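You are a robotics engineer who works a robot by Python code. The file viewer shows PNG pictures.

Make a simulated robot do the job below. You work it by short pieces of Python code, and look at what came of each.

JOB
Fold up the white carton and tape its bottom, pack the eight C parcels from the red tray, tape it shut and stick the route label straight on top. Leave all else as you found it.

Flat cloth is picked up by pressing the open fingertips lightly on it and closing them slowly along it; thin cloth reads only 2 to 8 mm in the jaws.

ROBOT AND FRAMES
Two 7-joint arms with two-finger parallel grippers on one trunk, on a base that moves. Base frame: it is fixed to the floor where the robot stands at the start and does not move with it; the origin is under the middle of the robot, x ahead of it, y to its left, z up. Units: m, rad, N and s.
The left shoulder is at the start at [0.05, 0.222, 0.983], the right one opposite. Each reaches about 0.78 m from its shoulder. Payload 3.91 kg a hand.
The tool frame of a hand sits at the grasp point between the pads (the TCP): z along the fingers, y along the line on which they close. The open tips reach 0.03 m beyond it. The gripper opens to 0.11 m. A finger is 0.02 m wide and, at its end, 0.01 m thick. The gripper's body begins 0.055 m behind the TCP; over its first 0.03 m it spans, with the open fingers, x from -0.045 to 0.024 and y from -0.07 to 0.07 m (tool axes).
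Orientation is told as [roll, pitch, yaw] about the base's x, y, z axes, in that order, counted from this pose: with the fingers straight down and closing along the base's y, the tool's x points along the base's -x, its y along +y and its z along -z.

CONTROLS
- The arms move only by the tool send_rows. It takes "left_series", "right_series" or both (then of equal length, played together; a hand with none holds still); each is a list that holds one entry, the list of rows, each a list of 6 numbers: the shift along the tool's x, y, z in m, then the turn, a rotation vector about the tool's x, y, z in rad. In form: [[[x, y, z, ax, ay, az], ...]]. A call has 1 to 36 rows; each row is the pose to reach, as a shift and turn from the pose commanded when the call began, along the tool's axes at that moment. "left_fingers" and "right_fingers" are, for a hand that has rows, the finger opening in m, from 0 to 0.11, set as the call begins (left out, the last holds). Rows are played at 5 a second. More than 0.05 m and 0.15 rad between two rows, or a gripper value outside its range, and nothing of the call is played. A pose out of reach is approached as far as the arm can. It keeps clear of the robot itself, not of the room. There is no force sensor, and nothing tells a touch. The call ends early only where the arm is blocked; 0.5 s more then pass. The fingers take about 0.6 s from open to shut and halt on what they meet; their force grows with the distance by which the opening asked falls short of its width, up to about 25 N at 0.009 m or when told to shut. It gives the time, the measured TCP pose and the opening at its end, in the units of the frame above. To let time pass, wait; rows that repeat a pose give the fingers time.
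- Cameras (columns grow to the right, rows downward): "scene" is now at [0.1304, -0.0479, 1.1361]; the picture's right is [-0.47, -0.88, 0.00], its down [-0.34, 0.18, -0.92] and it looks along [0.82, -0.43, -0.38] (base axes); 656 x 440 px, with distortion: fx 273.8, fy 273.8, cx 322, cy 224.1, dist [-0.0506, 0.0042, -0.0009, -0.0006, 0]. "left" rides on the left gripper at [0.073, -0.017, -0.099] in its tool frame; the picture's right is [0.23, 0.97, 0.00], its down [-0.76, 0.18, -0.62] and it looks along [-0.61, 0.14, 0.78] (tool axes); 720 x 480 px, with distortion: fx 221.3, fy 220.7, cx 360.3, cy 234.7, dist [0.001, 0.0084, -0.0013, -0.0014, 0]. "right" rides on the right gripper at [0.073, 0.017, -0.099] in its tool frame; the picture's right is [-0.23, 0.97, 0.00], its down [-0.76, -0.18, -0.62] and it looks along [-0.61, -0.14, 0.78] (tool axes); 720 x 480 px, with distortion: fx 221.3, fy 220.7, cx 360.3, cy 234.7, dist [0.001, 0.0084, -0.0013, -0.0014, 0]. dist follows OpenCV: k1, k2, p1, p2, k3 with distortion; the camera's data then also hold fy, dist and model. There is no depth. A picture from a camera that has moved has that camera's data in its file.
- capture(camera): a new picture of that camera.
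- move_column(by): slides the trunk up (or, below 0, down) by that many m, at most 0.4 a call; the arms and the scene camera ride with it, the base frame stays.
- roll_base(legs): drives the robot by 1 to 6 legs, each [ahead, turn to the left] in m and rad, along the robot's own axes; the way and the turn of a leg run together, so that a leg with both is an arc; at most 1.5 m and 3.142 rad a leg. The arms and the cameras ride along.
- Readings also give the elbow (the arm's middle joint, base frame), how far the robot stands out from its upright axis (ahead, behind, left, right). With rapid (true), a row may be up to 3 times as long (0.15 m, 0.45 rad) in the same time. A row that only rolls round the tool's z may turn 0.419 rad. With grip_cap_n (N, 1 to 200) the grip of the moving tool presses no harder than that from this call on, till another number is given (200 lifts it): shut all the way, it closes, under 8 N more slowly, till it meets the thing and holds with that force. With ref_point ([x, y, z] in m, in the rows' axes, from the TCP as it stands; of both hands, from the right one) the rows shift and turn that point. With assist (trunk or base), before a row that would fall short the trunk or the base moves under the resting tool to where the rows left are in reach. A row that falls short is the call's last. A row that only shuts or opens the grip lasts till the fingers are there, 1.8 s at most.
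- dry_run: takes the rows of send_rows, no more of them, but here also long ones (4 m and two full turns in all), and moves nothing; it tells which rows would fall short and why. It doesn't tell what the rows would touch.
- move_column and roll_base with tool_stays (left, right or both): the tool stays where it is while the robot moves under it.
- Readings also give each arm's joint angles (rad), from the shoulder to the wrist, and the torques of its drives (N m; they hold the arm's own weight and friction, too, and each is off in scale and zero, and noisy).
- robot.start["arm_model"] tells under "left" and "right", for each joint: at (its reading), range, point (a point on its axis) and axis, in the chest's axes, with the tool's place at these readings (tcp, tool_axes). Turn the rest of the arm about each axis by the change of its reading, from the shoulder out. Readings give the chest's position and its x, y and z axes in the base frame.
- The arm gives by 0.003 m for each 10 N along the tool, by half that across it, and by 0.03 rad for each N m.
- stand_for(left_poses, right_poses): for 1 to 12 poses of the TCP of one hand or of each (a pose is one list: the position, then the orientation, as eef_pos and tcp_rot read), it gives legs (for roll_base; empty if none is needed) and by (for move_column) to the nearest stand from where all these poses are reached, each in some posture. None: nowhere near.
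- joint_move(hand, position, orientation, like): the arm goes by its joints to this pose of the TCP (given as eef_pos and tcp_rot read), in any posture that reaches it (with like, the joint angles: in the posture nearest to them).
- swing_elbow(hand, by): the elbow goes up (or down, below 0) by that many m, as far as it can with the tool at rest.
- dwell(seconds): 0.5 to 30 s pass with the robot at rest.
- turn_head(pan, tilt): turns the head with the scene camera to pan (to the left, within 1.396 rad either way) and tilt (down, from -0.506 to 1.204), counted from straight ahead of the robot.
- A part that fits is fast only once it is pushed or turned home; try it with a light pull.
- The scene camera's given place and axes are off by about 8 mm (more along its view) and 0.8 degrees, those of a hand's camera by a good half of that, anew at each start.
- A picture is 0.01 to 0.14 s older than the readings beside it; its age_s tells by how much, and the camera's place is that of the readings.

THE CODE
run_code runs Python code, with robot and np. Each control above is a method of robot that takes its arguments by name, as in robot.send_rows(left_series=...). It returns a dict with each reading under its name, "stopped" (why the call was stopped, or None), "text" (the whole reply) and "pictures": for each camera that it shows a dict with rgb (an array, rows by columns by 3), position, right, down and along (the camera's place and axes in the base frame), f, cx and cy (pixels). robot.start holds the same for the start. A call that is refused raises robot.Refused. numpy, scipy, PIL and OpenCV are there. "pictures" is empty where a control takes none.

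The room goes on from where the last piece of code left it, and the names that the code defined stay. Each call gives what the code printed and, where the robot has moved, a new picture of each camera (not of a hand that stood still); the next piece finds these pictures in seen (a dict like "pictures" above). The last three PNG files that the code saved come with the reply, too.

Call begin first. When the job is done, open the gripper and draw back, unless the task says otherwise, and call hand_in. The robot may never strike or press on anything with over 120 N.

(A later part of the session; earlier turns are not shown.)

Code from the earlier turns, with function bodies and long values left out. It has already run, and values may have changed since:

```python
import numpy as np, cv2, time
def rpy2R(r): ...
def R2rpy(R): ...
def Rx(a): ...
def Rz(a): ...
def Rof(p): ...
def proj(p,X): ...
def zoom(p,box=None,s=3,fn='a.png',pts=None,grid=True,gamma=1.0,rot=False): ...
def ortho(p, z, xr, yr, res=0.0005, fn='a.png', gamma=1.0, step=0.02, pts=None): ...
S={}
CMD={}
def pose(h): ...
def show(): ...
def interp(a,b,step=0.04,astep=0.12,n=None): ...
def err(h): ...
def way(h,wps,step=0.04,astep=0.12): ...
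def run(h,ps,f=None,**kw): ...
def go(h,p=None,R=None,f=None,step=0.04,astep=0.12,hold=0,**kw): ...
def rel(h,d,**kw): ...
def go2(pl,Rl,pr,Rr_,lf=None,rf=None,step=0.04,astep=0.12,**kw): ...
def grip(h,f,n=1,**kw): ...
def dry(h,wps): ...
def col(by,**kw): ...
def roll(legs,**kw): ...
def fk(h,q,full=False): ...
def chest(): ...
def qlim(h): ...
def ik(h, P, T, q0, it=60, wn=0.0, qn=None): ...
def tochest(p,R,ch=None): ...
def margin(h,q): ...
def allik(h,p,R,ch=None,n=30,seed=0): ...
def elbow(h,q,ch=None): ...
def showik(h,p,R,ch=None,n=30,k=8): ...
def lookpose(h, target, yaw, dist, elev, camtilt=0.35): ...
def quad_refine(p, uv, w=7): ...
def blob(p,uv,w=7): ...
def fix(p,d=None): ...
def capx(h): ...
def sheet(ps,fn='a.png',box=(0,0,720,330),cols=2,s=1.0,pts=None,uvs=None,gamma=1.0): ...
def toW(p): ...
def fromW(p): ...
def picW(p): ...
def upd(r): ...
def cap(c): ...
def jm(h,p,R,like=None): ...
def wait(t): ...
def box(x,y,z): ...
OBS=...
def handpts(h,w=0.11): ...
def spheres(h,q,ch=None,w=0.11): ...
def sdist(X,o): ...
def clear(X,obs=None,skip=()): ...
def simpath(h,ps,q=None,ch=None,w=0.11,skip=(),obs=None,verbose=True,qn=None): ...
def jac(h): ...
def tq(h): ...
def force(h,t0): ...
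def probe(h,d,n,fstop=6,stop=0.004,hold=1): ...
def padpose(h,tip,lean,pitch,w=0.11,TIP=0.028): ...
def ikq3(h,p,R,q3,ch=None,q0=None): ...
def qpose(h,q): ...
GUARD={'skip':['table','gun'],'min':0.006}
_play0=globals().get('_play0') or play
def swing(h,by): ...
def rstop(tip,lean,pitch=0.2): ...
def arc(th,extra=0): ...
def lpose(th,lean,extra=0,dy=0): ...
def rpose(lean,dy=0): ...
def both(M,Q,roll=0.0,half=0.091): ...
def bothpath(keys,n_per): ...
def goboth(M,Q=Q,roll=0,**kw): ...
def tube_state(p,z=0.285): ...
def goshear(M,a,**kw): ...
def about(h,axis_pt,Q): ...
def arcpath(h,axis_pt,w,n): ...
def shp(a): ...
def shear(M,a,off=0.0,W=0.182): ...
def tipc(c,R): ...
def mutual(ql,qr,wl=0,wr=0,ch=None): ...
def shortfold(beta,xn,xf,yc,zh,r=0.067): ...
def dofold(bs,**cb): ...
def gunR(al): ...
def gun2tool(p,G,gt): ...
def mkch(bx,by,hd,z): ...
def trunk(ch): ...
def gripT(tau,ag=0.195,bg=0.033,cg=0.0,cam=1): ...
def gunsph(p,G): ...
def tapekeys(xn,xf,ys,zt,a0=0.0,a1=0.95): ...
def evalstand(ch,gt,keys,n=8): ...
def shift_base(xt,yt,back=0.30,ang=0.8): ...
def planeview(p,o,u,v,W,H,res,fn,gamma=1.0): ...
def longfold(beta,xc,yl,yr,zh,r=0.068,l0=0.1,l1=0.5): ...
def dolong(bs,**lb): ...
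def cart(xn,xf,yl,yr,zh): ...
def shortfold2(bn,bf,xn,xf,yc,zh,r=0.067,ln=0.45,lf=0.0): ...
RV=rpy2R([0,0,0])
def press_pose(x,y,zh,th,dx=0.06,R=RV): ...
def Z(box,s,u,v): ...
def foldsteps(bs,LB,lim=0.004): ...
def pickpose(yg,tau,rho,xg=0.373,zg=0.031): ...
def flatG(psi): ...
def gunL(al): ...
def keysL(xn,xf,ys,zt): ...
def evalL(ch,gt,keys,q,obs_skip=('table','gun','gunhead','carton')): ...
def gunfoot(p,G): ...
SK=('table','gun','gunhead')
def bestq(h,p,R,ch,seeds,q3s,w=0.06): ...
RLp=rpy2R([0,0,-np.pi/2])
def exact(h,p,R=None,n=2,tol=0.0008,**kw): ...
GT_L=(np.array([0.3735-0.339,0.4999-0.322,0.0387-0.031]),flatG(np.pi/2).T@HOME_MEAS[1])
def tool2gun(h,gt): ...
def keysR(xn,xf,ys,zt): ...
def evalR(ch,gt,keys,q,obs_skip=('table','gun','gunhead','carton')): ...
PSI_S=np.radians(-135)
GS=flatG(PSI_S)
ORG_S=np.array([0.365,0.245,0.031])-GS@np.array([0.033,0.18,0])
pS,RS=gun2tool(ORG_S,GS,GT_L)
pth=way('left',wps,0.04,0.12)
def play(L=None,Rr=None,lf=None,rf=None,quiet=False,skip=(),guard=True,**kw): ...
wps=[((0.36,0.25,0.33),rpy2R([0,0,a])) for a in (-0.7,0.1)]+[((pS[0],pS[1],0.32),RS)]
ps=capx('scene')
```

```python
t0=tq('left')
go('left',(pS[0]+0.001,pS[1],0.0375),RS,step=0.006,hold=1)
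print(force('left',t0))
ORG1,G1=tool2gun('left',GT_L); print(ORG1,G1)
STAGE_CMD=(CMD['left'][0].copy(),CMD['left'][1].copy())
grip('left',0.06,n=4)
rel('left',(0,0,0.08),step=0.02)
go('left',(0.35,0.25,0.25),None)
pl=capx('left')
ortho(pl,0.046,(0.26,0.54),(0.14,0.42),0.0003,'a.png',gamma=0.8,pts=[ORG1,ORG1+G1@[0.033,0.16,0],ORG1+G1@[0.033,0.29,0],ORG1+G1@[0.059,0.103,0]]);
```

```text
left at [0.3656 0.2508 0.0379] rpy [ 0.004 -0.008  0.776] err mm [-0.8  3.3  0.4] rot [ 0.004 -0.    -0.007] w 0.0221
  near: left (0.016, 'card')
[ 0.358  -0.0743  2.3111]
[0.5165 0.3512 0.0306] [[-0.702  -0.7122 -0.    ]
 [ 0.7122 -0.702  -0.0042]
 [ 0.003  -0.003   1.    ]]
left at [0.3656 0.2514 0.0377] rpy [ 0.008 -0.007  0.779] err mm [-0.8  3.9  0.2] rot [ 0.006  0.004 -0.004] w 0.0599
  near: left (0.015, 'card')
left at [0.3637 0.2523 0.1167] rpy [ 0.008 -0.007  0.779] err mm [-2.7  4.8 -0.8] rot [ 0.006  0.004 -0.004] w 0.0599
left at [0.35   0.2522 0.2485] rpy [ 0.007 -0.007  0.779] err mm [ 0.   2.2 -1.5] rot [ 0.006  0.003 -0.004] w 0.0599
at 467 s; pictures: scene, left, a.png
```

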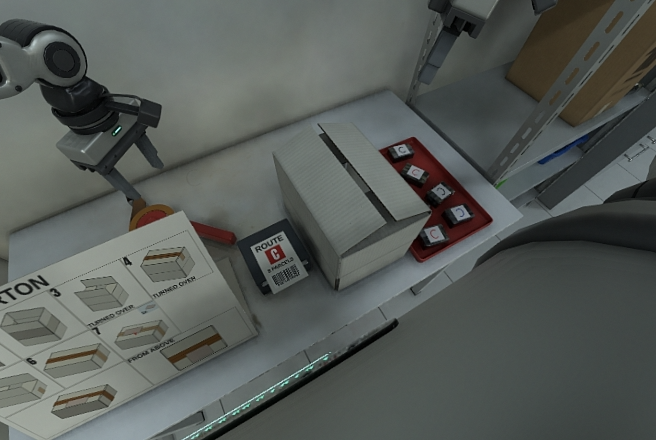

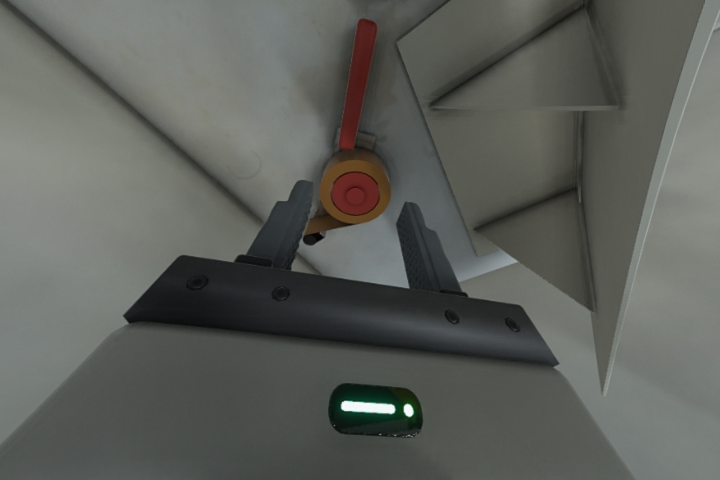

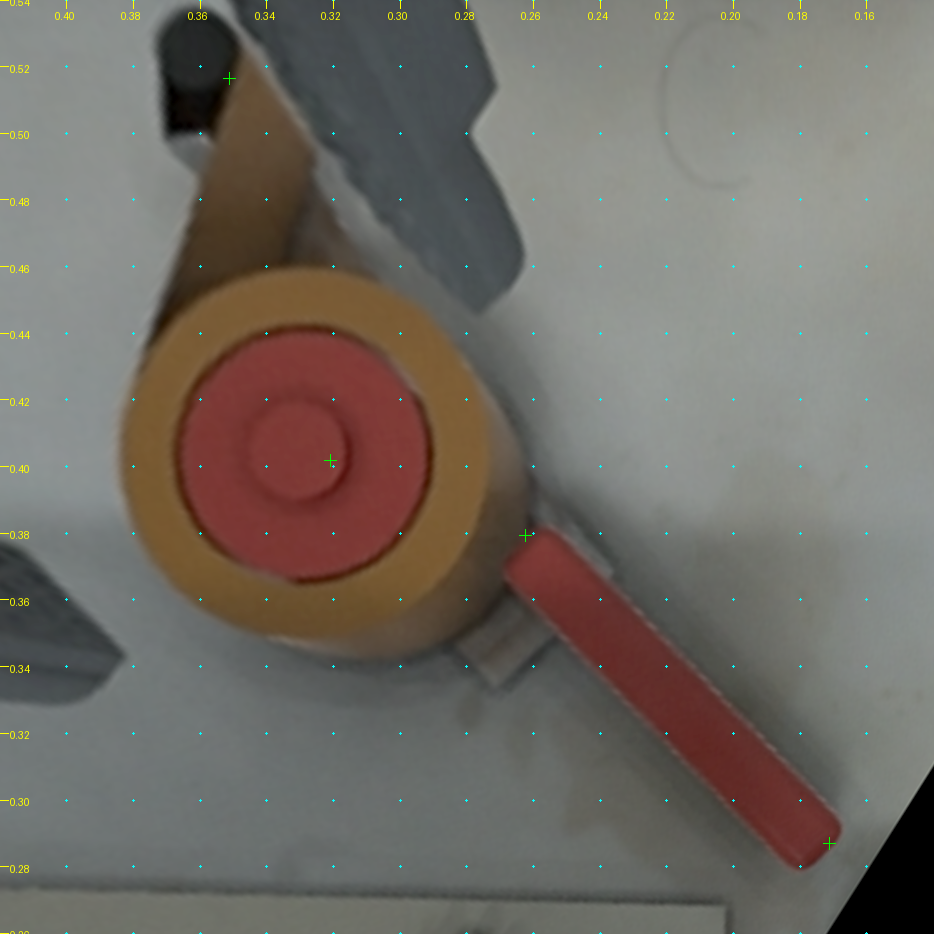

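```python
GS=flatG(np.radians(-135.6)); ORG_S=np.array([0.3765,0.2635,0.031])-GS@np.array([0.033,0.161,0]); print(ORG_S)
OBS['gun']=(ORG_S+GS@np.array([0.055,0.105,0]),GS,np.array([0.055,0.055,0.03]))
OBS['gunhead']=(ORG_S+GS@np.array([0.01,0.015,0]),GS,np.array([0.025,0.03,0.03]))
go('left',(0.33,0.27,0.36),None)
go('left',(0.22,0.46,0.37),rpy2R([0,0,0.3]))
TAU=0.45
GT_R=gripT(TAU,ag=0.186,cg=0.003,cam=-1)
pP,RP=gun2tool(ORG_S,GS,GT_R); print(pP,R2rpy(RP))
go('right',(0.29,-0.06,0.41),RV)
qa,e=ik('right',*tochest((0.30,-0.02,0.40),RP),np.array([1.5,0.9,-1.5,1.7,-1.7,1.0,0.3])); print(np.round(qa,2),e)
qc=np.array(S['right_joint angles'])
for s in np.linspace(0,1,7):
    q=qc+(qa-qc)*s; print(np.round(qpose('right',q)[0],3),clear(spheres('right',q,w=0)),round(mutual(np.array(S['left_joint angles']),q,0.06,0),3))
```

```text
[0.5146 0.3526 0.031 ]
left at [0.3292 0.2717 0.3597] rpy [ 0.007 -0.007  0.779] err mm [-0.8  1.7 -0.3] rot [ 0.006  0.003 -0.004] w 0.0599
left at [0.2194 0.4627 0.3702] rpy [0.002 0.003 0.292] err mm [-0.6  2.7  0.2] rot [ 0.001  0.003 -0.008] w 0.0599
[0.3586 0.246  0.034 ] [ 0.      0.45   -2.3667]
right at [ 0.2898 -0.0604  0.4112] rpy [ 0.003  0.004 -0.005] err mm [-0.2 -0.4  1.2] rot [ 0.003  0.004 -0.005] w 0.0
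[ 1.7   0.98 -1.44  1.92 -1.51  1.32  0.19] 2.4063793979605714e-06
[ 0.29  -0.061  0.41 ] (0.152, 'carton') 0.344
[ 0.409 -0.051  0.452] (0.175, 'wall') 0.344
[ 0.453 -0.01   0.55 ] (0.126, 'wall') 0.344
[0.407 0.058 0.611] (0.175, 'wall') 0.343
[0.327 0.106 0.575] (0.186, 'shelf') 0.288
[0.287 0.083 0.475] (0.181, 'shelf') 0.283
[ 0.3  -0.02  0.4 ] (0.142, 'carton') 0.344
at 472 s; pictures: scene, right, left
```

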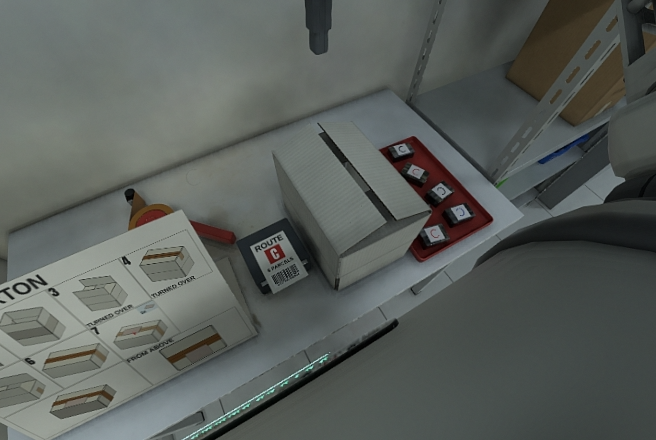

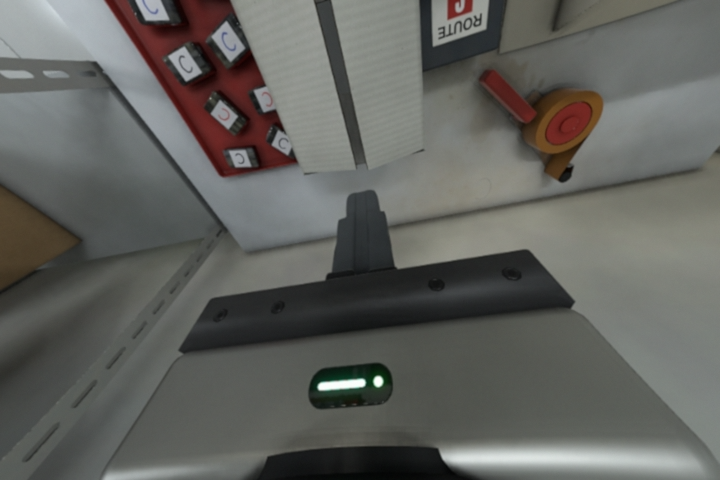

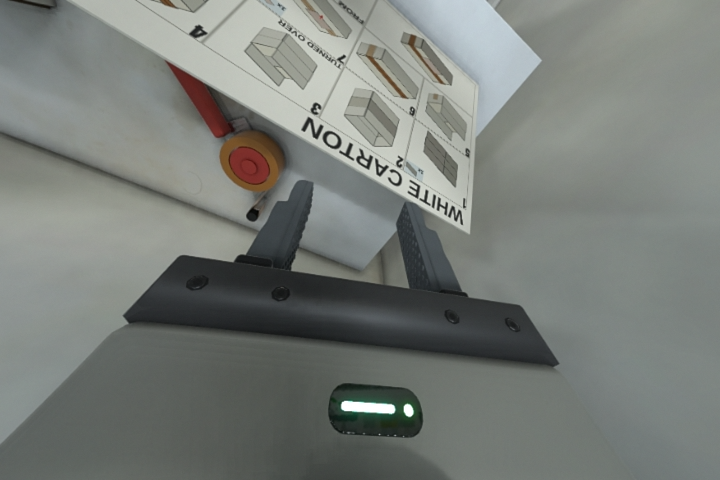

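```python
qmid=qc+(qa-qc)*0.55
pm,Rm=qpose('right',qmid)
jm('right',pm,Rm,like=qmid)
jm('right',(0.30,-0.02,0.40),RP,like=qa)
show()
```

```text
right at [0.384  0.0775 0.6105] [-1.728 -0.303  2.51 ] q [1.798, 0.906, -1.562, 1.81, 0.023, -0.026, 0.459]
right at [ 0.3    -0.0192  0.4008] [ 0.     0.448 -2.368] q [1.651, 0.979, -1.395, 1.922, -1.527, 1.34, 0.188]
left [0.2198 0.4625 0.3703] [0.006 0.006 0.296] w 0.0599 q [2.215, 1.14, -2.101, 1.979, 1.833, -1.538, 1.059] elb [-0.0014  0.6444  0.5673]
right [ 0.3    -0.0192  0.4008] [ 0.     0.448 -2.368] w 0.0 q [1.651, 0.979, -1.395, 1.922, -1.527, 1.34, 0.188] elb [ 0.0664 -0.2946  0.5106]
base [-0.1688  0.1652  0.    ] chest [-0.1682  0.1613  0.4911] travel [-0.483, 0.0] t 478.1
at 478 s; pictures: scene, right
```

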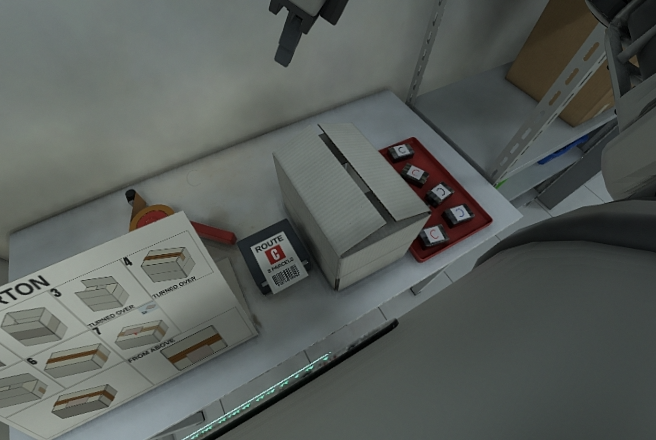

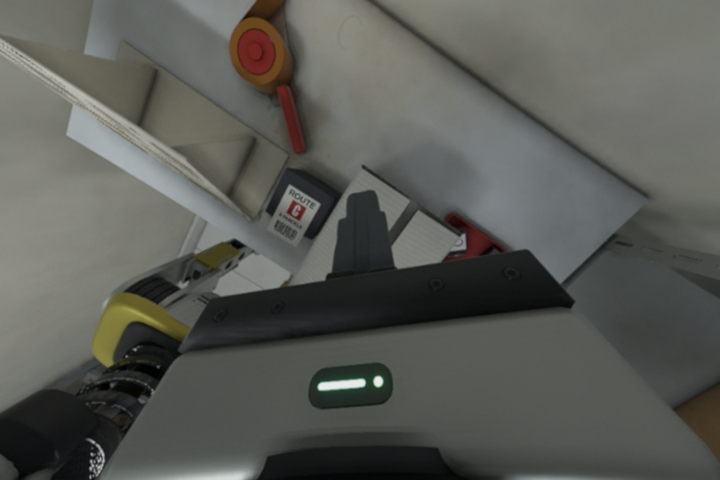

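```python
GT_R=gripT(TAU,ag=0.186,cg=0.005,cam=-1)
pP,RP=gun2tool(ORG_S,GS,GT_R)
pth=way('right',[((0.35,0.15,0.36),RP),(pP+[0,0,0.24],RP),(pP+[0,0,0.16],RP)])
simpath('right',pth,w=0.06)
run('right',pth,f=0.06)
swing('right',0.05)
go('right',pP+[0,0,0.07],RP,step=0.03)
show()
pr=capx('right')
HL=np.array([ORG_S+GS@[b,a,0.015] for b in (0.022,0.044) for a in (0.161,0.19,0.22,0.25,0.29)])
zoom(pr,(220,0,500,300),4,'a.png',gamma=0.7,pts=proj(pr,HL))
```

```text
right n 11 ikerr 0.000 margin 0.48 clear (0.024, 'card', 10) q [ 1.35  0.08 -1.67  1.23 -1.95  0.98  0.48]
right at [0.3584 0.2456 0.1957] rpy [-0.003  0.45  -2.365] err mm [-0.2 -0.4 -0.3] rot [0.002 0.002 0.003] w 0.0598
right q [1.518, 0.042, -1.936, 1.229, -1.738, 0.803, 0.541] elb [ 0.1781 -0.0537  0.4694] (0.023, 'card')
right at [0.3593 0.2454 0.1061] rpy [-0.003  0.45  -2.367] err mm [ 0.7 -0.6  0.1] rot [0.002 0.002 0.001] w 0.0598
left [0.2199 0.4625 0.3703] [0.006 0.006 0.296] w 0.0599 q [2.215, 1.138, -2.101, 1.979, 1.833, -1.538, 1.059] elb [-0.0007  0.6483  0.5669]
right [0.3593 0.2454 0.1061] [-0.003  0.45  -2.367] w 0.0598 q [1.319, -0.035, -1.99, 1.018, -1.806, 0.675, 0.478] elb [ 0.166  -0.0305  0.4077]
base [-0.1688  0.1652  0.    ] chest [-0.1682  0.1608  0.49  ] travel [-0.483, 0.0] t 482.6
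at 483 s; pictures: scene, right, a.png
```

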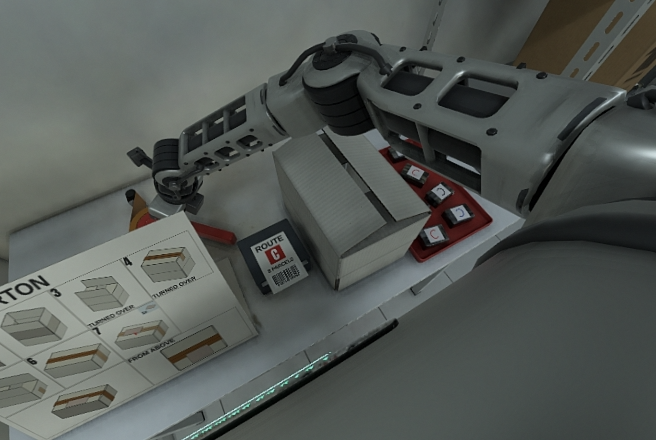

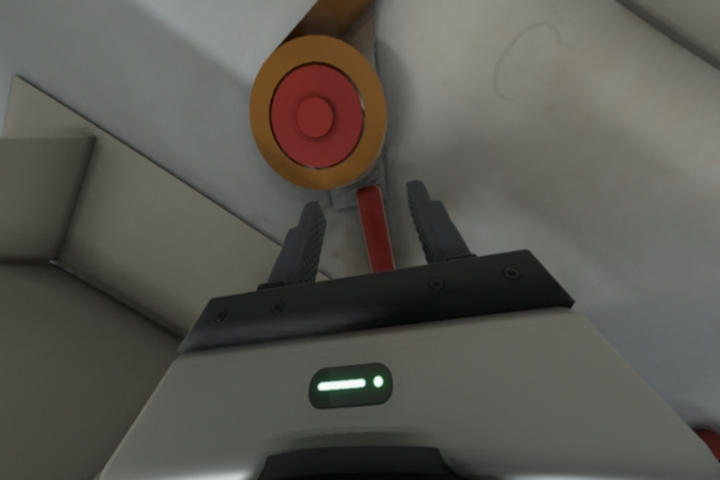

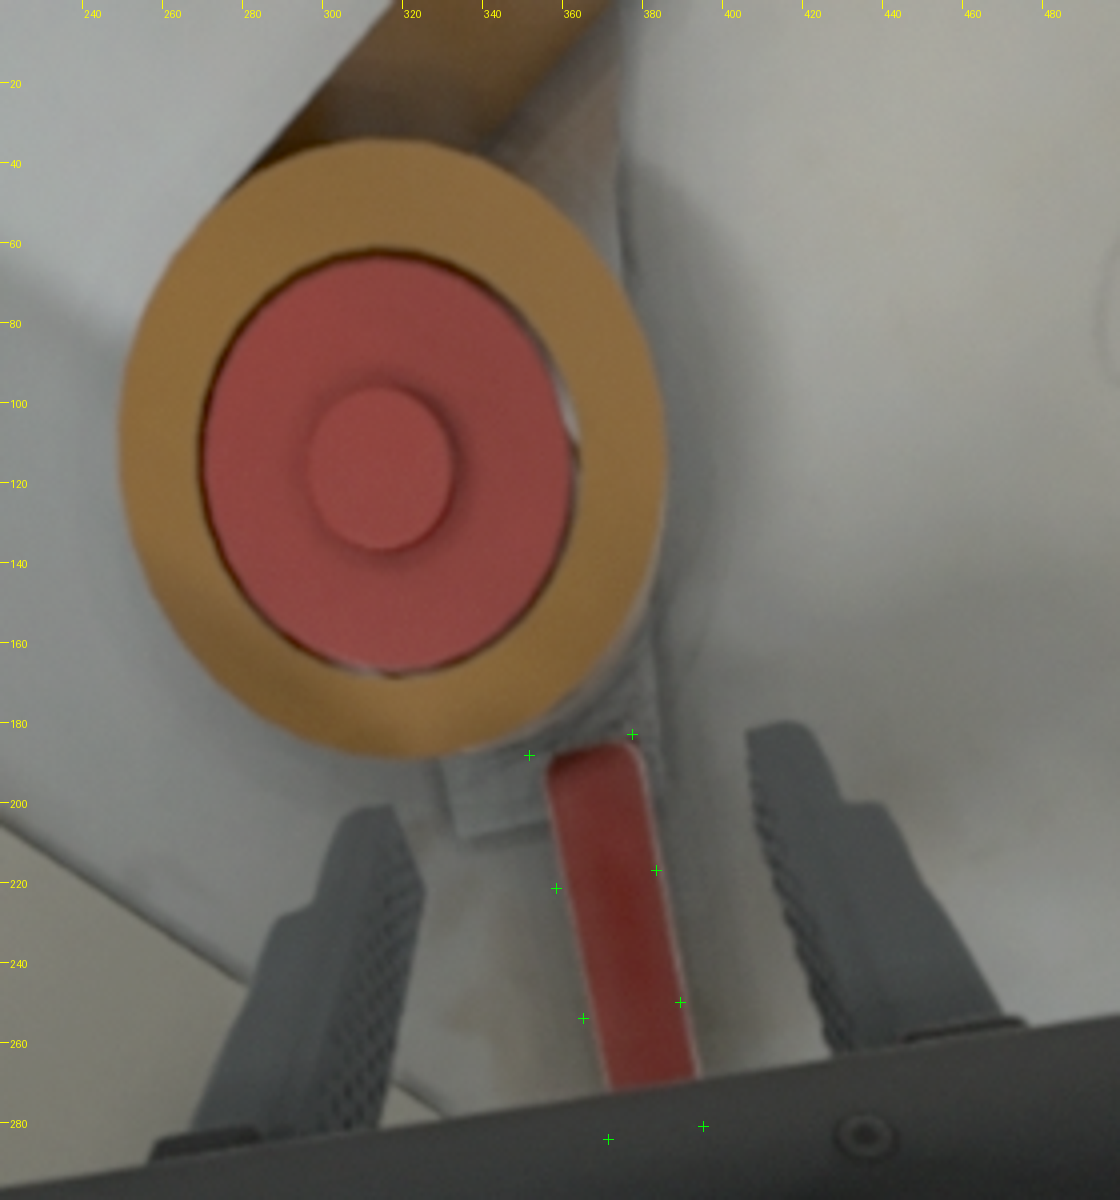

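```python
pP=pP+GS@np.array([-0.0007,0,0])
go('right',pP+[0,0,0.025],RP,step=0.015)
exact('right',pP,RP,step=0.01)
print(clear(spheres('right',S['right_joint angles'],w=0.06),skip=SK))
grip('right',0.0,n=5)
p_,R_=pose('right'); GT_R=(GS.T@(p_-ORG_S),GS.T@R_); print(GT_R)
RSTAGE_CMD=(CMD['right'][0].copy(),CMD['right'][1].copy())
pr0=capx('right'); t0=tq('right')
rel('right',(0,0,0.03),step=0.01,hold=2)
print(force('right',t0),S['right_width'])
pr=capx('right')
sheet([pr0,pr],'a.png',box=(200,0,480,300),s=3,gamma=0.7)
```

```text
right at [0.3601 0.2449 0.0621] rpy [-0.003  0.45  -2.367] err mm [ 1.  -0.6  1.1] rot [0.002 0.002 0.001] w 0.0598
right at [0.3593 0.245  0.0356] [-0.003  0.45  -2.367] w 0.0598 cmd [0.3591 0.2455 0.036 ]
(0.017, 'cardleg')
right at [0.3594 0.245  0.0355] rpy [-0.003  0.45  -2.367] err mm [ 0.3 -0.5 -0.5] rot [0.002 0.002 0.001] w 0.0215
  near: right (0.017, 'cardleg')
(array([0.0317, 0.1862, 0.0045]), array([[-0.0003, -1.    ,  0.0029],
       [-0.9004, -0.001 , -0.435 ],
       [ 0.435 , -0.0027, -0.9004]]))
right at [0.3587 0.2457 0.0672] rpy [ 0.001  0.444 -2.366] err mm [-0.4  0.2  1.2] rot [-0.005  0.004  0.   ] w 0.0215
[-2.8319 -2.0748 -2.2704] 0.0215
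at 488 s; pictures: scene, right, a.png
```

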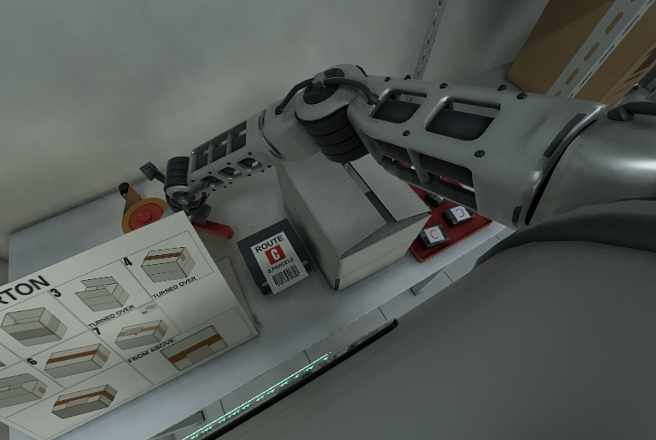

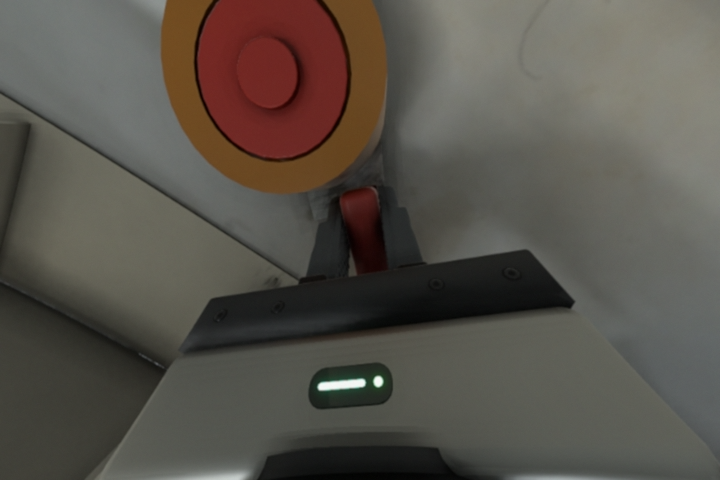

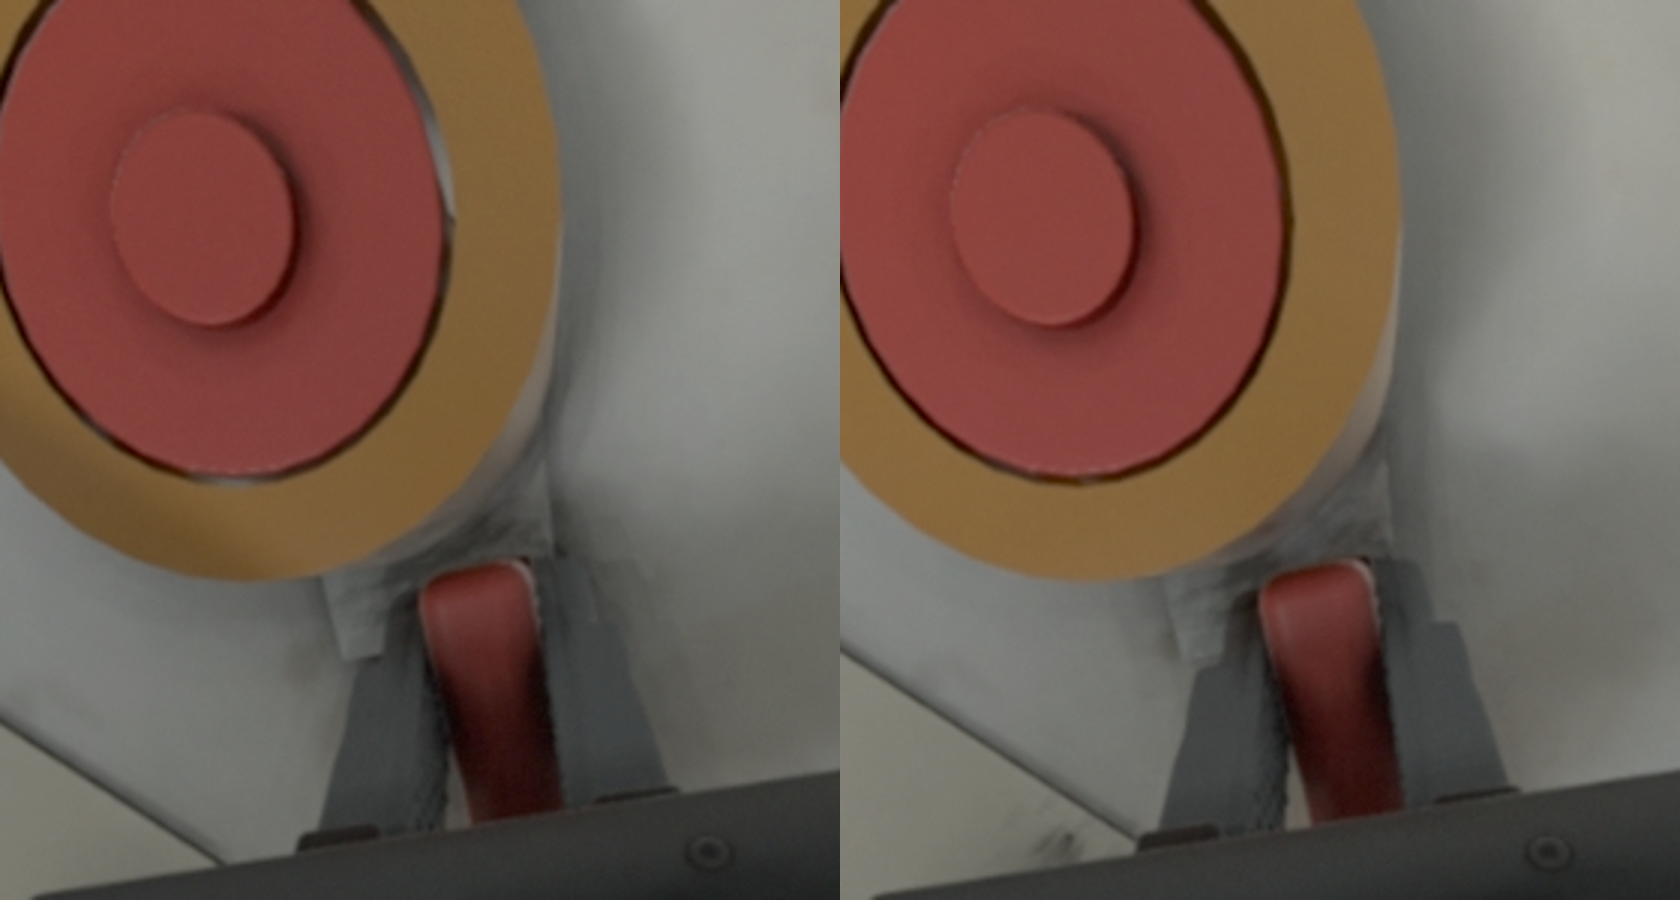

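```python
pr_ref=pr
def gunall(p,G):
    P=[[0.033,a,0,0.018] for a in np.linspace(0.17,0.28,6)]+[[0.06+0.03*np.cos(t),0.104+0.03*np.sin(t),c,0.026] for t in np.linspace(0,6.28,7)[:-1] for c in(-0.008,0.008)]
    P+=[[0,0,c,0.012] for c in(-0.018,0,0.018)]+[[0.02,0.015,c,0.008] for c in(-0.02,0.02)]+[[0.02,0.045,-0.02,0.012]]
    P=np.array(P); return np.c_[P[:,:3]@G.T+p,P[:,3]]
def t2g(p,R,gt): G=R@gt[1].T; return p-G@gt[0],G
def gunclear(ps,gt,skip=('gun','gunhead')):
    return min(clear(gunall(*t2g(p,R,gt)),skip=skip)+(i,) for i,(p,R) in enumerate(ps))
go('right',pP+[0,0,0.20],RP,step=0.03)
go('right',pP+[0,-0.03,0.33],RP,step=0.03)
tgt=gun2tool((0.27,0.0,0.29),gunR(0.1),GT_R)
pth=way('right',[((0.33,0.08,0.42),RP),tgt])
simpath('right',pth,w=0.022); print(gunclear(pth,GT_R))
run('right',pth)
show()
```

```text
right at [0.3592 0.2447 0.2358] rpy [-0.002  0.449 -2.366] err mm [ 0.1 -0.8 -0.2] rot [0.001 0.002 0.002] w 0.0215
right at [0.3578 0.2144 0.3656] rpy [-0.004  0.45  -2.366] err mm [-1.3 -1.1 -0.4] rot [0.003 0.003 0.002] w 0.0215
right n 26 ikerr 0.000 margin 0.67 clear (0.142, 'card', 0) q [ 1.87  1.12 -1.73  1.71 -0.44  1.05  1.87]
(0.042, 'carton', 21)
right at [ 0.2824 -0.0046  0.4783] rpy [-0.231 -1.108  1.778] err mm [-0.6 -0.1 -0.1] rot [-0.002 -0.001  0.002] w 0.0215
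left [0.2213 0.4623 0.371 ] [0.006 0.006 0.296] w 0.0599 q [2.222, 1.136, -2.096, 1.974, 1.841, -1.548, 1.059] elb [0.0004 0.645  0.5646]
right [ 0.2824 -0.0046  0.4783] [-0.231 -1.108  1.778] w 0.0215 q [1.904, 1.112, -1.761, 1.71, -0.426, 1.047, 1.857] elb [ 0.0246 -0.3226  0.5318]
base [-0.1688  0.1652  0.    ] chest [-0.1678  0.1615  0.4854] travel [-0.483, 0.0] t 496.3
at 496 s; pictures: scene, right
```

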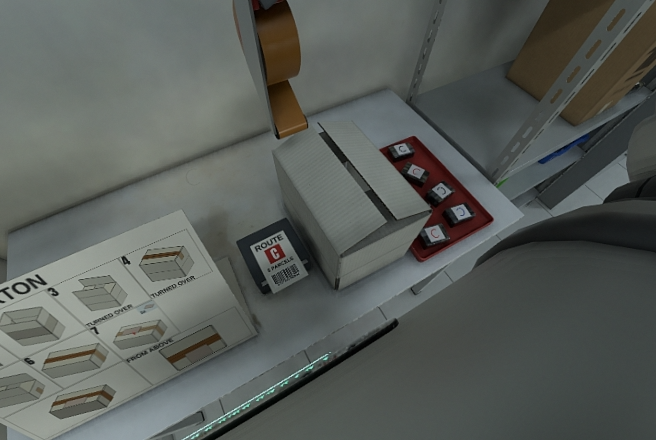

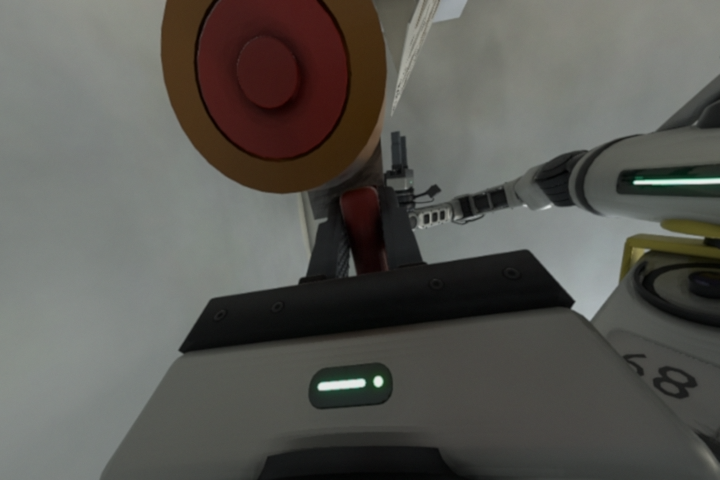

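```python
Rl_=Rx(-0.9)@RLp
pth=way('left',[((0.22,0.30,0.38),Rx(-0.4)@RLp),((0.27,0.11,0.345),Rl_)])
qs,_,_,_=simpath('left',pth,w=0.11); print(min(mutual(q,np.array(S['right_joint angles']),0.11,0.022) for q in qs))
run('left',pth,f=0.11)
def gunpts(gt=None):
    p,G=tool2gun('right',gt or GT_R)
    P=[[0.012*np.cos(t),0.012*np.sin(t),c] for t in np.linspace(0,2*np.pi,9)[:-1] for c in(-0.024,0.024)]+[[0.025,0.0105,c] for c in(-0.024,0.024)]
    return np.array(P)@G.T+p
pl=capx('left'); ps=capx('scene')
uv=proj(pl,gunpts()); c=uv.mean(0); print(c)
zoom(pl,(c[0]-60,c[1]-45,c[0]+60,c[1]+55),10,'a.png',gamma=0.6,pts=uv)
uv=proj(ps,gunpts()); c=uv.mean(0); print(c)
zoom(ps,(c[0]-40,c[1]-50,c[0]+40,c[1]+30),12,'b.png',gamma=0.6,pts=uv)
```

```text
left n 21 ikerr 0.000 margin 0.43 clear (0.054, 'lwall', 0) q [ 1.62  0.53 -1.71  1.74  2.08 -0.65 -0.64]
0.1157939701749605
left at [0.2687 0.1126 0.3438] rpy [-0.011 -0.889 -1.567] err mm [-1.3  2.6 -1.2] rot [ 0.011  0.007 -0.005] w 0.1101
[357.9386 181.4199]
[291.4486 124.5464]
at 501 s; pictures: scene, left, a.png, b.png
```

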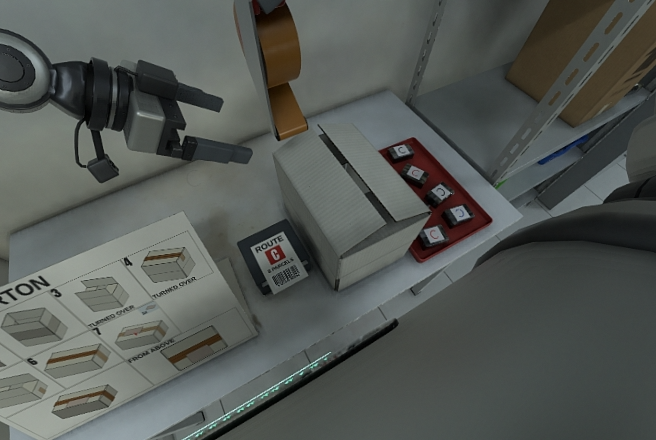

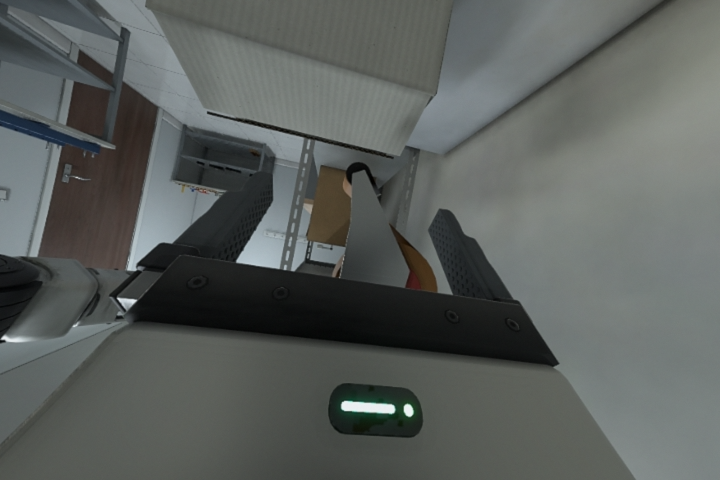

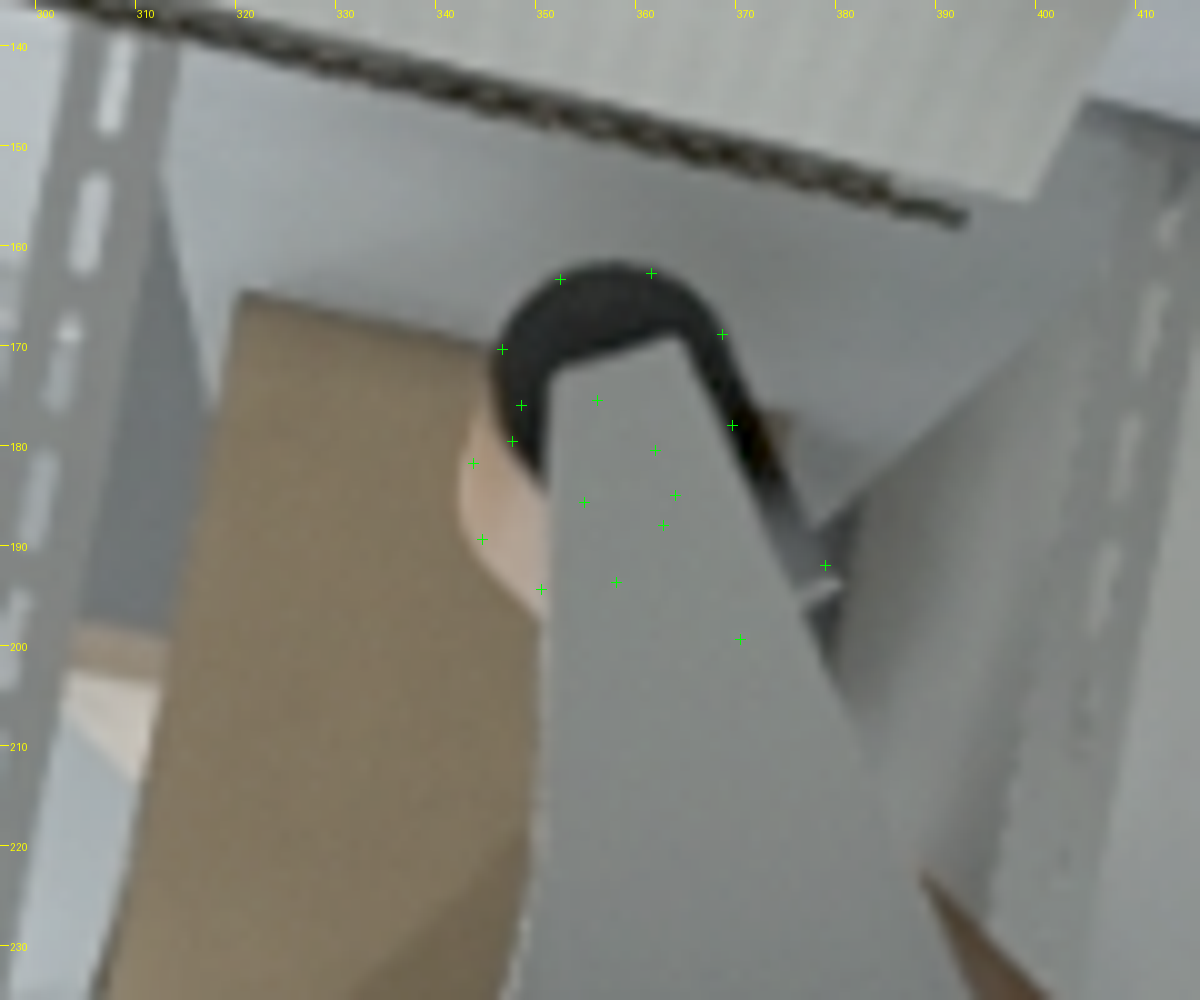

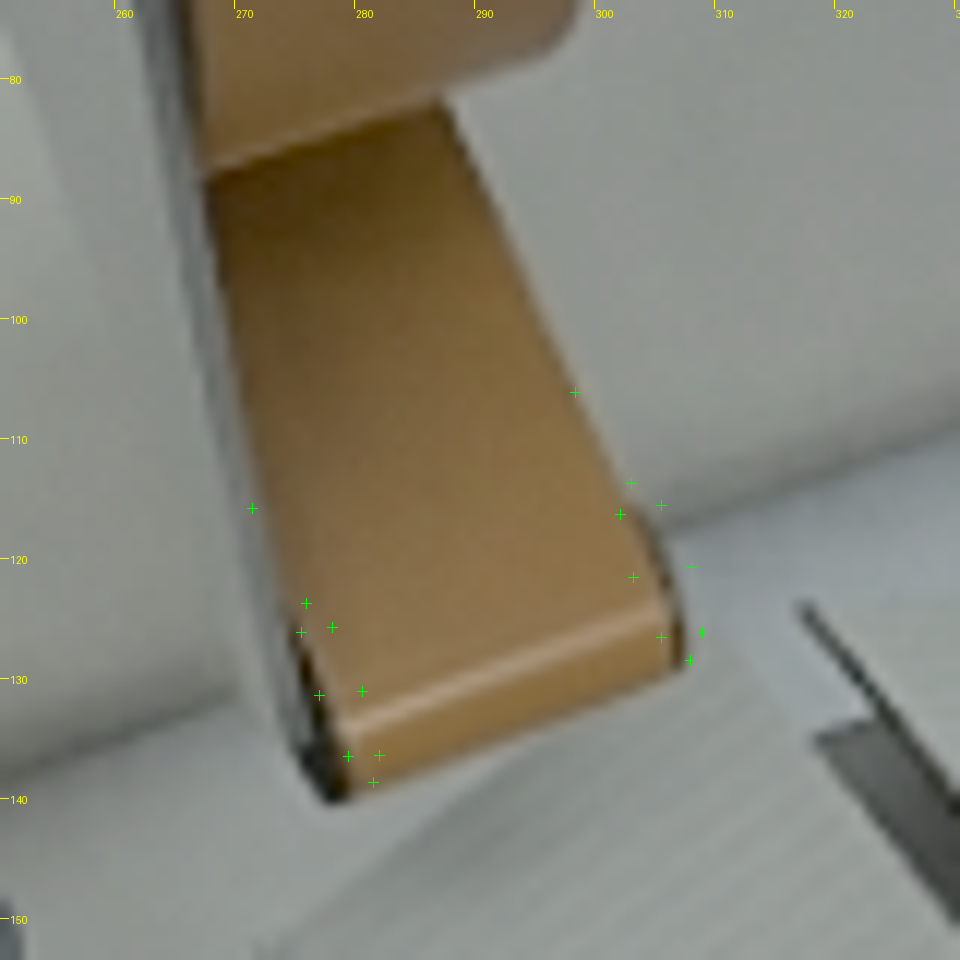

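```python
GT_R=(np.array([0.0324,0.1868,0.007]),GT_R[1])
ys=-0.0665; xn=0.068; xf=0.327; zt=0.1955
def gpose(x,z,al,y=None): return gun2tool((x,ys if y is None else y,z),gunR(al),GT_R)
GC={}
def gun_to(x,z,al,y=None,step=0.01,astep=0.05,hold=0,quiet=True,check=False,**kw):
    p0,G0=t2g(*CMD['right'],GT_R); p1=np.array([x,ys if y is None else y,z]); G1=gunR(al)
    ps_=[gun2tool(p,G,GT_R) for p,G in interp((p0,G0),(p1,G1),step,astep)]
    if check: print('gunclear',gunclear(ps_,GT_R))
    GC.update(x=x,z=z,al=al)
    return run('right',ps_+[ps_[-1]]*hold,quiet=quiet,**kw)
def groller():
    p,G=tool2gun('right',GT_R); return np.round(p,4),round(float(np.arctan2(-G[0,1],G[2,1])),3)
gun_to(0.37,0.29,0.1,step=0.03,check=True)
gun_to(0.37,0.141,0.1,step=0.03,check=True)
print(groller())
RHold=rpy2R([0,-0.55,-np.pi/4])
pth=way('left',[tipc((0.135,0.03,0.30),RHold),tipc((0.135,ys,0.27),RHold),tipc((0.135,ys,0.245),RHold)])
qs,_,_,_=simpath('left',pth,w=0.06); print(min(mutual(q,np.array(S['right_joint angles']),0.11,0.022) for q in qs))
simpath('left',pth+[tipc((0.135,ys,0.20),RHold)],w=0.06,skip=('carton',))
run('left',pth,f=0.06)
show()
```

```text
gunclear (0.049, 'carton', 0)
gunclear (0.028, 'carton', 1)
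(array([ 0.3704, -0.067 ,  0.1403]), 0.102)
left n 12 ikerr 0.000 margin 0.00 clear (0.004, 'carton', 11) q [ 1.87 -0.4  -1.95  1.69  1.17 -0.94  1.55]
0.08349171203687132
left n 13 ikerr 0.000 margin 0.00 clear (0.058, 'card', 0) q [ 1.68 -0.4  -2.01  1.65  1.01 -0.99  1.55]
Traceback (most recent call last):
  File "code140", line 20, in <module>
    run('left',pth,f=0.06)
    ~~~^^^^^^^^^^^^^^^^^^^
  File "code131", line 7, in play
    if worst[0]<GUARD['min'] or me>GUARD.get('ik',0.012): raise RuntimeError('guard %s %s ikerr %.3f'%(h,worst,me))
                                                          ^^^^^^^^^^^^^^^^^^^^^^^^^^^^^^^^^^^^^^^^^^^^^^^^^^^^^^^^^
RuntimeError: guard left (0.004, 'carton', 11) ikerr 0.000
at 504 s; pictures: scene, right
```

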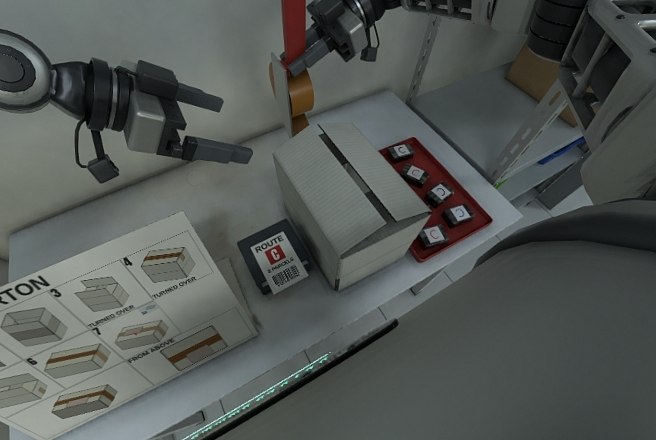

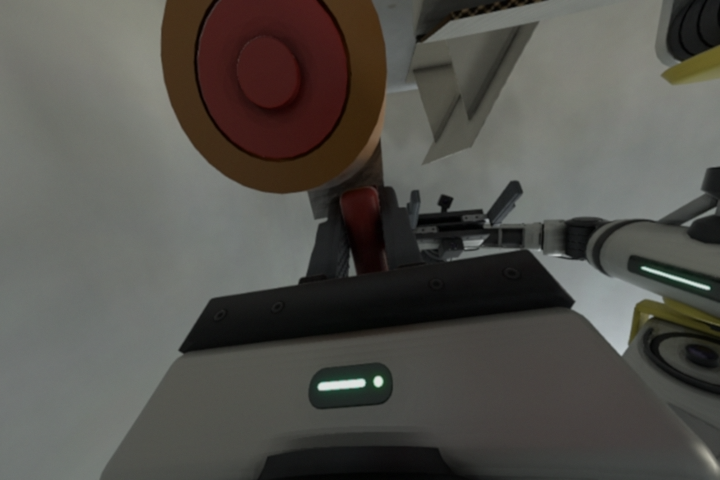

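```python
OBS['carton']=box((0.066,0.33),(-0.16,0.025),(0,0.19))
for yaw in (-0.785,-0.95,-1.1):
  for lean in (0.55,0.7,0.82):
    for xc in (0.14,0.16):
      R=rpy2R([0,-lean,yaw]); o=[]
      for q3 in (-1.2,-1.6):
        q,e=ikq3('left',*tipc((xc,ys,0.203),R),q3); X=spheres('left',q,w=0.07)
        o.append('q2 %.2f q3 %.2f q6 %.2f e%.3f c%s tr %.3f'%(q[1],q[2],q[5],e,clear(X[22:],skip=SK),clear(X[-12:],trunk(chest()))[0]))
      print(yaw,lean,xc,o)
```

```text
-0.785 0.55 0.14 ["q2 -0.25 q3 -1.56 q6 -1.47 e0.000 c(0.061, 'carton') tr 0.029", "q2 -0.27 q3 -1.71 q6 -1.33 e0.000 c(0.061, 'carton') tr 0.043"]
-0.785 0.55 0.16 ["q2 -0.24 q3 -1.53 q6 -1.43 e0.000 c(0.055, 'carton') tr 0.032", "q2 -0.25 q3 -1.71 q6 -1.29 e0.000 c(0.055, 'carton') tr 0.045"]
-0.785 0.7 0.14 ["q2 -0.20 q3 -1.51 q6 -1.46 e0.000 c(0.046, 'carton') tr 0.017", "q2 -0.21 q3 -1.67 q6 -1.38 e0.000 c(0.046, 'carton') tr 0.036"]
-0.785 0.7 0.16 ["q2 -0.19 q3 -1.49 q6 -1.41 e0.000 c(0.036, 'carton') tr 0.020", "q2 -0.19 q3 -1.65 q6 -1.33 e0.000 c(0.036, 'carton') tr 0.039"]
-0.785 0.82 0.14 ["q2 -0.16 q3 -1.48 q6 -1.40 e0.000 c(0.034, 'carton') tr 0.005", "q2 -0.16 q3 -1.64 q6 -1.37 e0.000 c(0.034, 'carton') tr 0.028"]
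-0.785 0.82 0.16 ["q2 -0.15 q3 -1.45 q6 -1.35 e0.000 c(0.021, 'carton') tr 0.009", "q2 -0.14 q3 -1.62 q6 -1.32 e0.000 c(0.021, 'carton') tr 0.032"]
-0.95 0.55 0.14 ["q2 -0.21 q3 -1.53 q6 -1.39 e0.000 c(0.056, 'carton') tr 0.033", "q2 -0.22 q3 -1.70 q6 -1.24 e0.000 c(0.056, 'carton') tr 0.047"]
-0.95 0.55 0.16 ["q2 -0.20 q3 -1.51 q6 -1.36 e0.000 c(0.054, 'carton') tr 0.036", "q2 -0.20 q3 -1.69 q6 -1.20 e0.000 c(0.054, 'carton') tr 0.050"]
-0.95 0.7 0.14 ["q2 -0.15 q3 -1.47 q6 -1.36 e0.000 c(0.039, 'carton') tr 0.022", "q2 -0.14 q3 -1.64 q6 -1.26 e0.000 c(0.039, 'carton') tr 0.042"]
-0.95 0.7 0.16 ["q2 -0.14 q3 -1.45 q6 -1.32 e0.000 c(0.034, 'carton') tr 0.026", "q2 -0.13 q3 -1.63 q6 -1.21 e0.000 c(0.034, 'carton') tr 0.045"]
-0.95 0.82 0.14 ["q2 -0.11 q3 -1.42 q6 -1.29 e0.000 c(0.027, 'carton') tr 0.012", "q2 -0.09 q3 -1.60 q6 -1.23 e0.000 c(0.027, 'carton') tr 0.035"]
-0.95 0.82 0.16 ["q2 -0.10 q3 -1.40 q6 -1.25 e0.000 c(0.019, 'carton') tr 0.016", "q2 -0.08 q3 -1.58 q6 -1.18 e0.000 c(0.019, 'carton') tr 0.039"]
-1.1 0.55 0.14 ["q2 -0.17 q3 -1.51 q6 -1.32 e0.000 c(0.056, 'carton') tr 0.037", "q2 -0.18 q3 -1.69 q6 -1.16 e0.000 c(0.056, 'carton') tr 0.051"]
-1.1 0.55 0.16 ["q2 -0.16 q3 -1.50 q6 -1.28 e0.000 c(0.056, 'carton') tr 0.040", "q2 -0.17 q3 -1.69 q6 -1.11 e0.000 c(0.056, 'carton') tr 0.053"]
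-1.1 0.7 0.14 ["q2 -0.11 q3 -1.44 q6 -1.27 e0.000 c(0.04, 'carton') tr 0.028", "q2 -0.10 q3 -1.62 q6 -1.15 e0.000 c(0.04, 'carton') tr 0.048"]
-1.1 0.7 0.16 ["q2 -0.10 q3 -1.43 q6 -1.23 e0.000 c(0.039, 'carton') tr 0.032", "q2 -0.09 q3 -1.62 q6 -1.10 e0.000 c(0.039, 'carton') tr 0.051"]
-1.1 0.82 0.14 ["q2 -0.06 q3 -1.39 q6 -1.19 e0.000 c(0.027, 'carton') tr 0.020", "q2 -0.04 q3 -1.57 q6 -1.11 e0.000 c(0.027, 'carton') tr 0.042"]
-1.1 0.82 0.16 ["q2 -0.06 q3 -1.37 q6 -1.15 e0.000 c(0.026, 'carton') tr 0.024", "q2 -0.03 q3 -1.56 q6 -1.06 e0.000 c(0.026, 'carton') tr 0.046"]
at 504 s; pictures: none, as the robot has not moved
```

```python
RHold=rpy2R([0,-0.6,-0.95]); xh=0.145
pth=way('left',[tipc((0.17,0.04,0.30),RHold),tipc((xh,ys,0.27),RHold),tipc((xh,ys,0.245),RHold)])
run('left',pth,f=0.07)
exact('left',*tipc((xh,ys,0.24),RHold))
off=CMD['left'][0]-pose('left')[0]; print(off)
tl0=tq('left')
for z in (0.228,0.218,0.21,0.205,0.201,0.198):
    p,R=tipc((xh,ys,z),RHold); go('left',p+off,R,step=0.006,quiet=True,skip=('carton',))
    print(z,'tip z %.4f'%(pose('left')[0]+pose('left')[1]@[0,0,0.019])[2],np.round((pose('left')[0]-p)*1000,1),np.round(force('left',tl0),1),S['left_width'])
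ps=capx('scene'); zoom(ps,(240,60,480,310),4,'a.png',gamma=0.7)
```

```text
left at [ 0.1372 -0.0544  0.2587] rpy [ 0.    -0.594 -0.952] err mm [-1.6  3.4 -2. ] rot [ 0.005  0.003 -0.002] w 0.0696
left at [ 0.1393 -0.0582  0.2553] [ 0.002 -0.594 -0.954] w 0.0696 cmd [ 0.142  -0.0616  0.257 ]
[ 0.0027 -0.0034  0.0017]
0.228 tip z 0.2291 [-0.3 -0.3  1.1] [0.5 0.9 3.5] 0.0696
0.218 tip z 0.2201 [-0.3 -0.3  2.1] [-0.2  4.4  7.1] 0.0697
0.21 tip z 0.2114 [ 0.  -0.2  1.4] [-0.1  3.6  7.1] 0.0697
0.205 tip z 0.2081 [-1.1 -0.2  3.1] [1.2 2.3 8. ] 0.0696
0.201 tip z 0.2050 [-0.3  0.2  4. ] [ 0.7  3.5 13.1] 0.0696
0.198 tip z 0.2048 [-0.5 -0.   6.7] [ 0.9  3.8 20.2] 0.0696
at 513 s; pictures: scene, left, a.png
```

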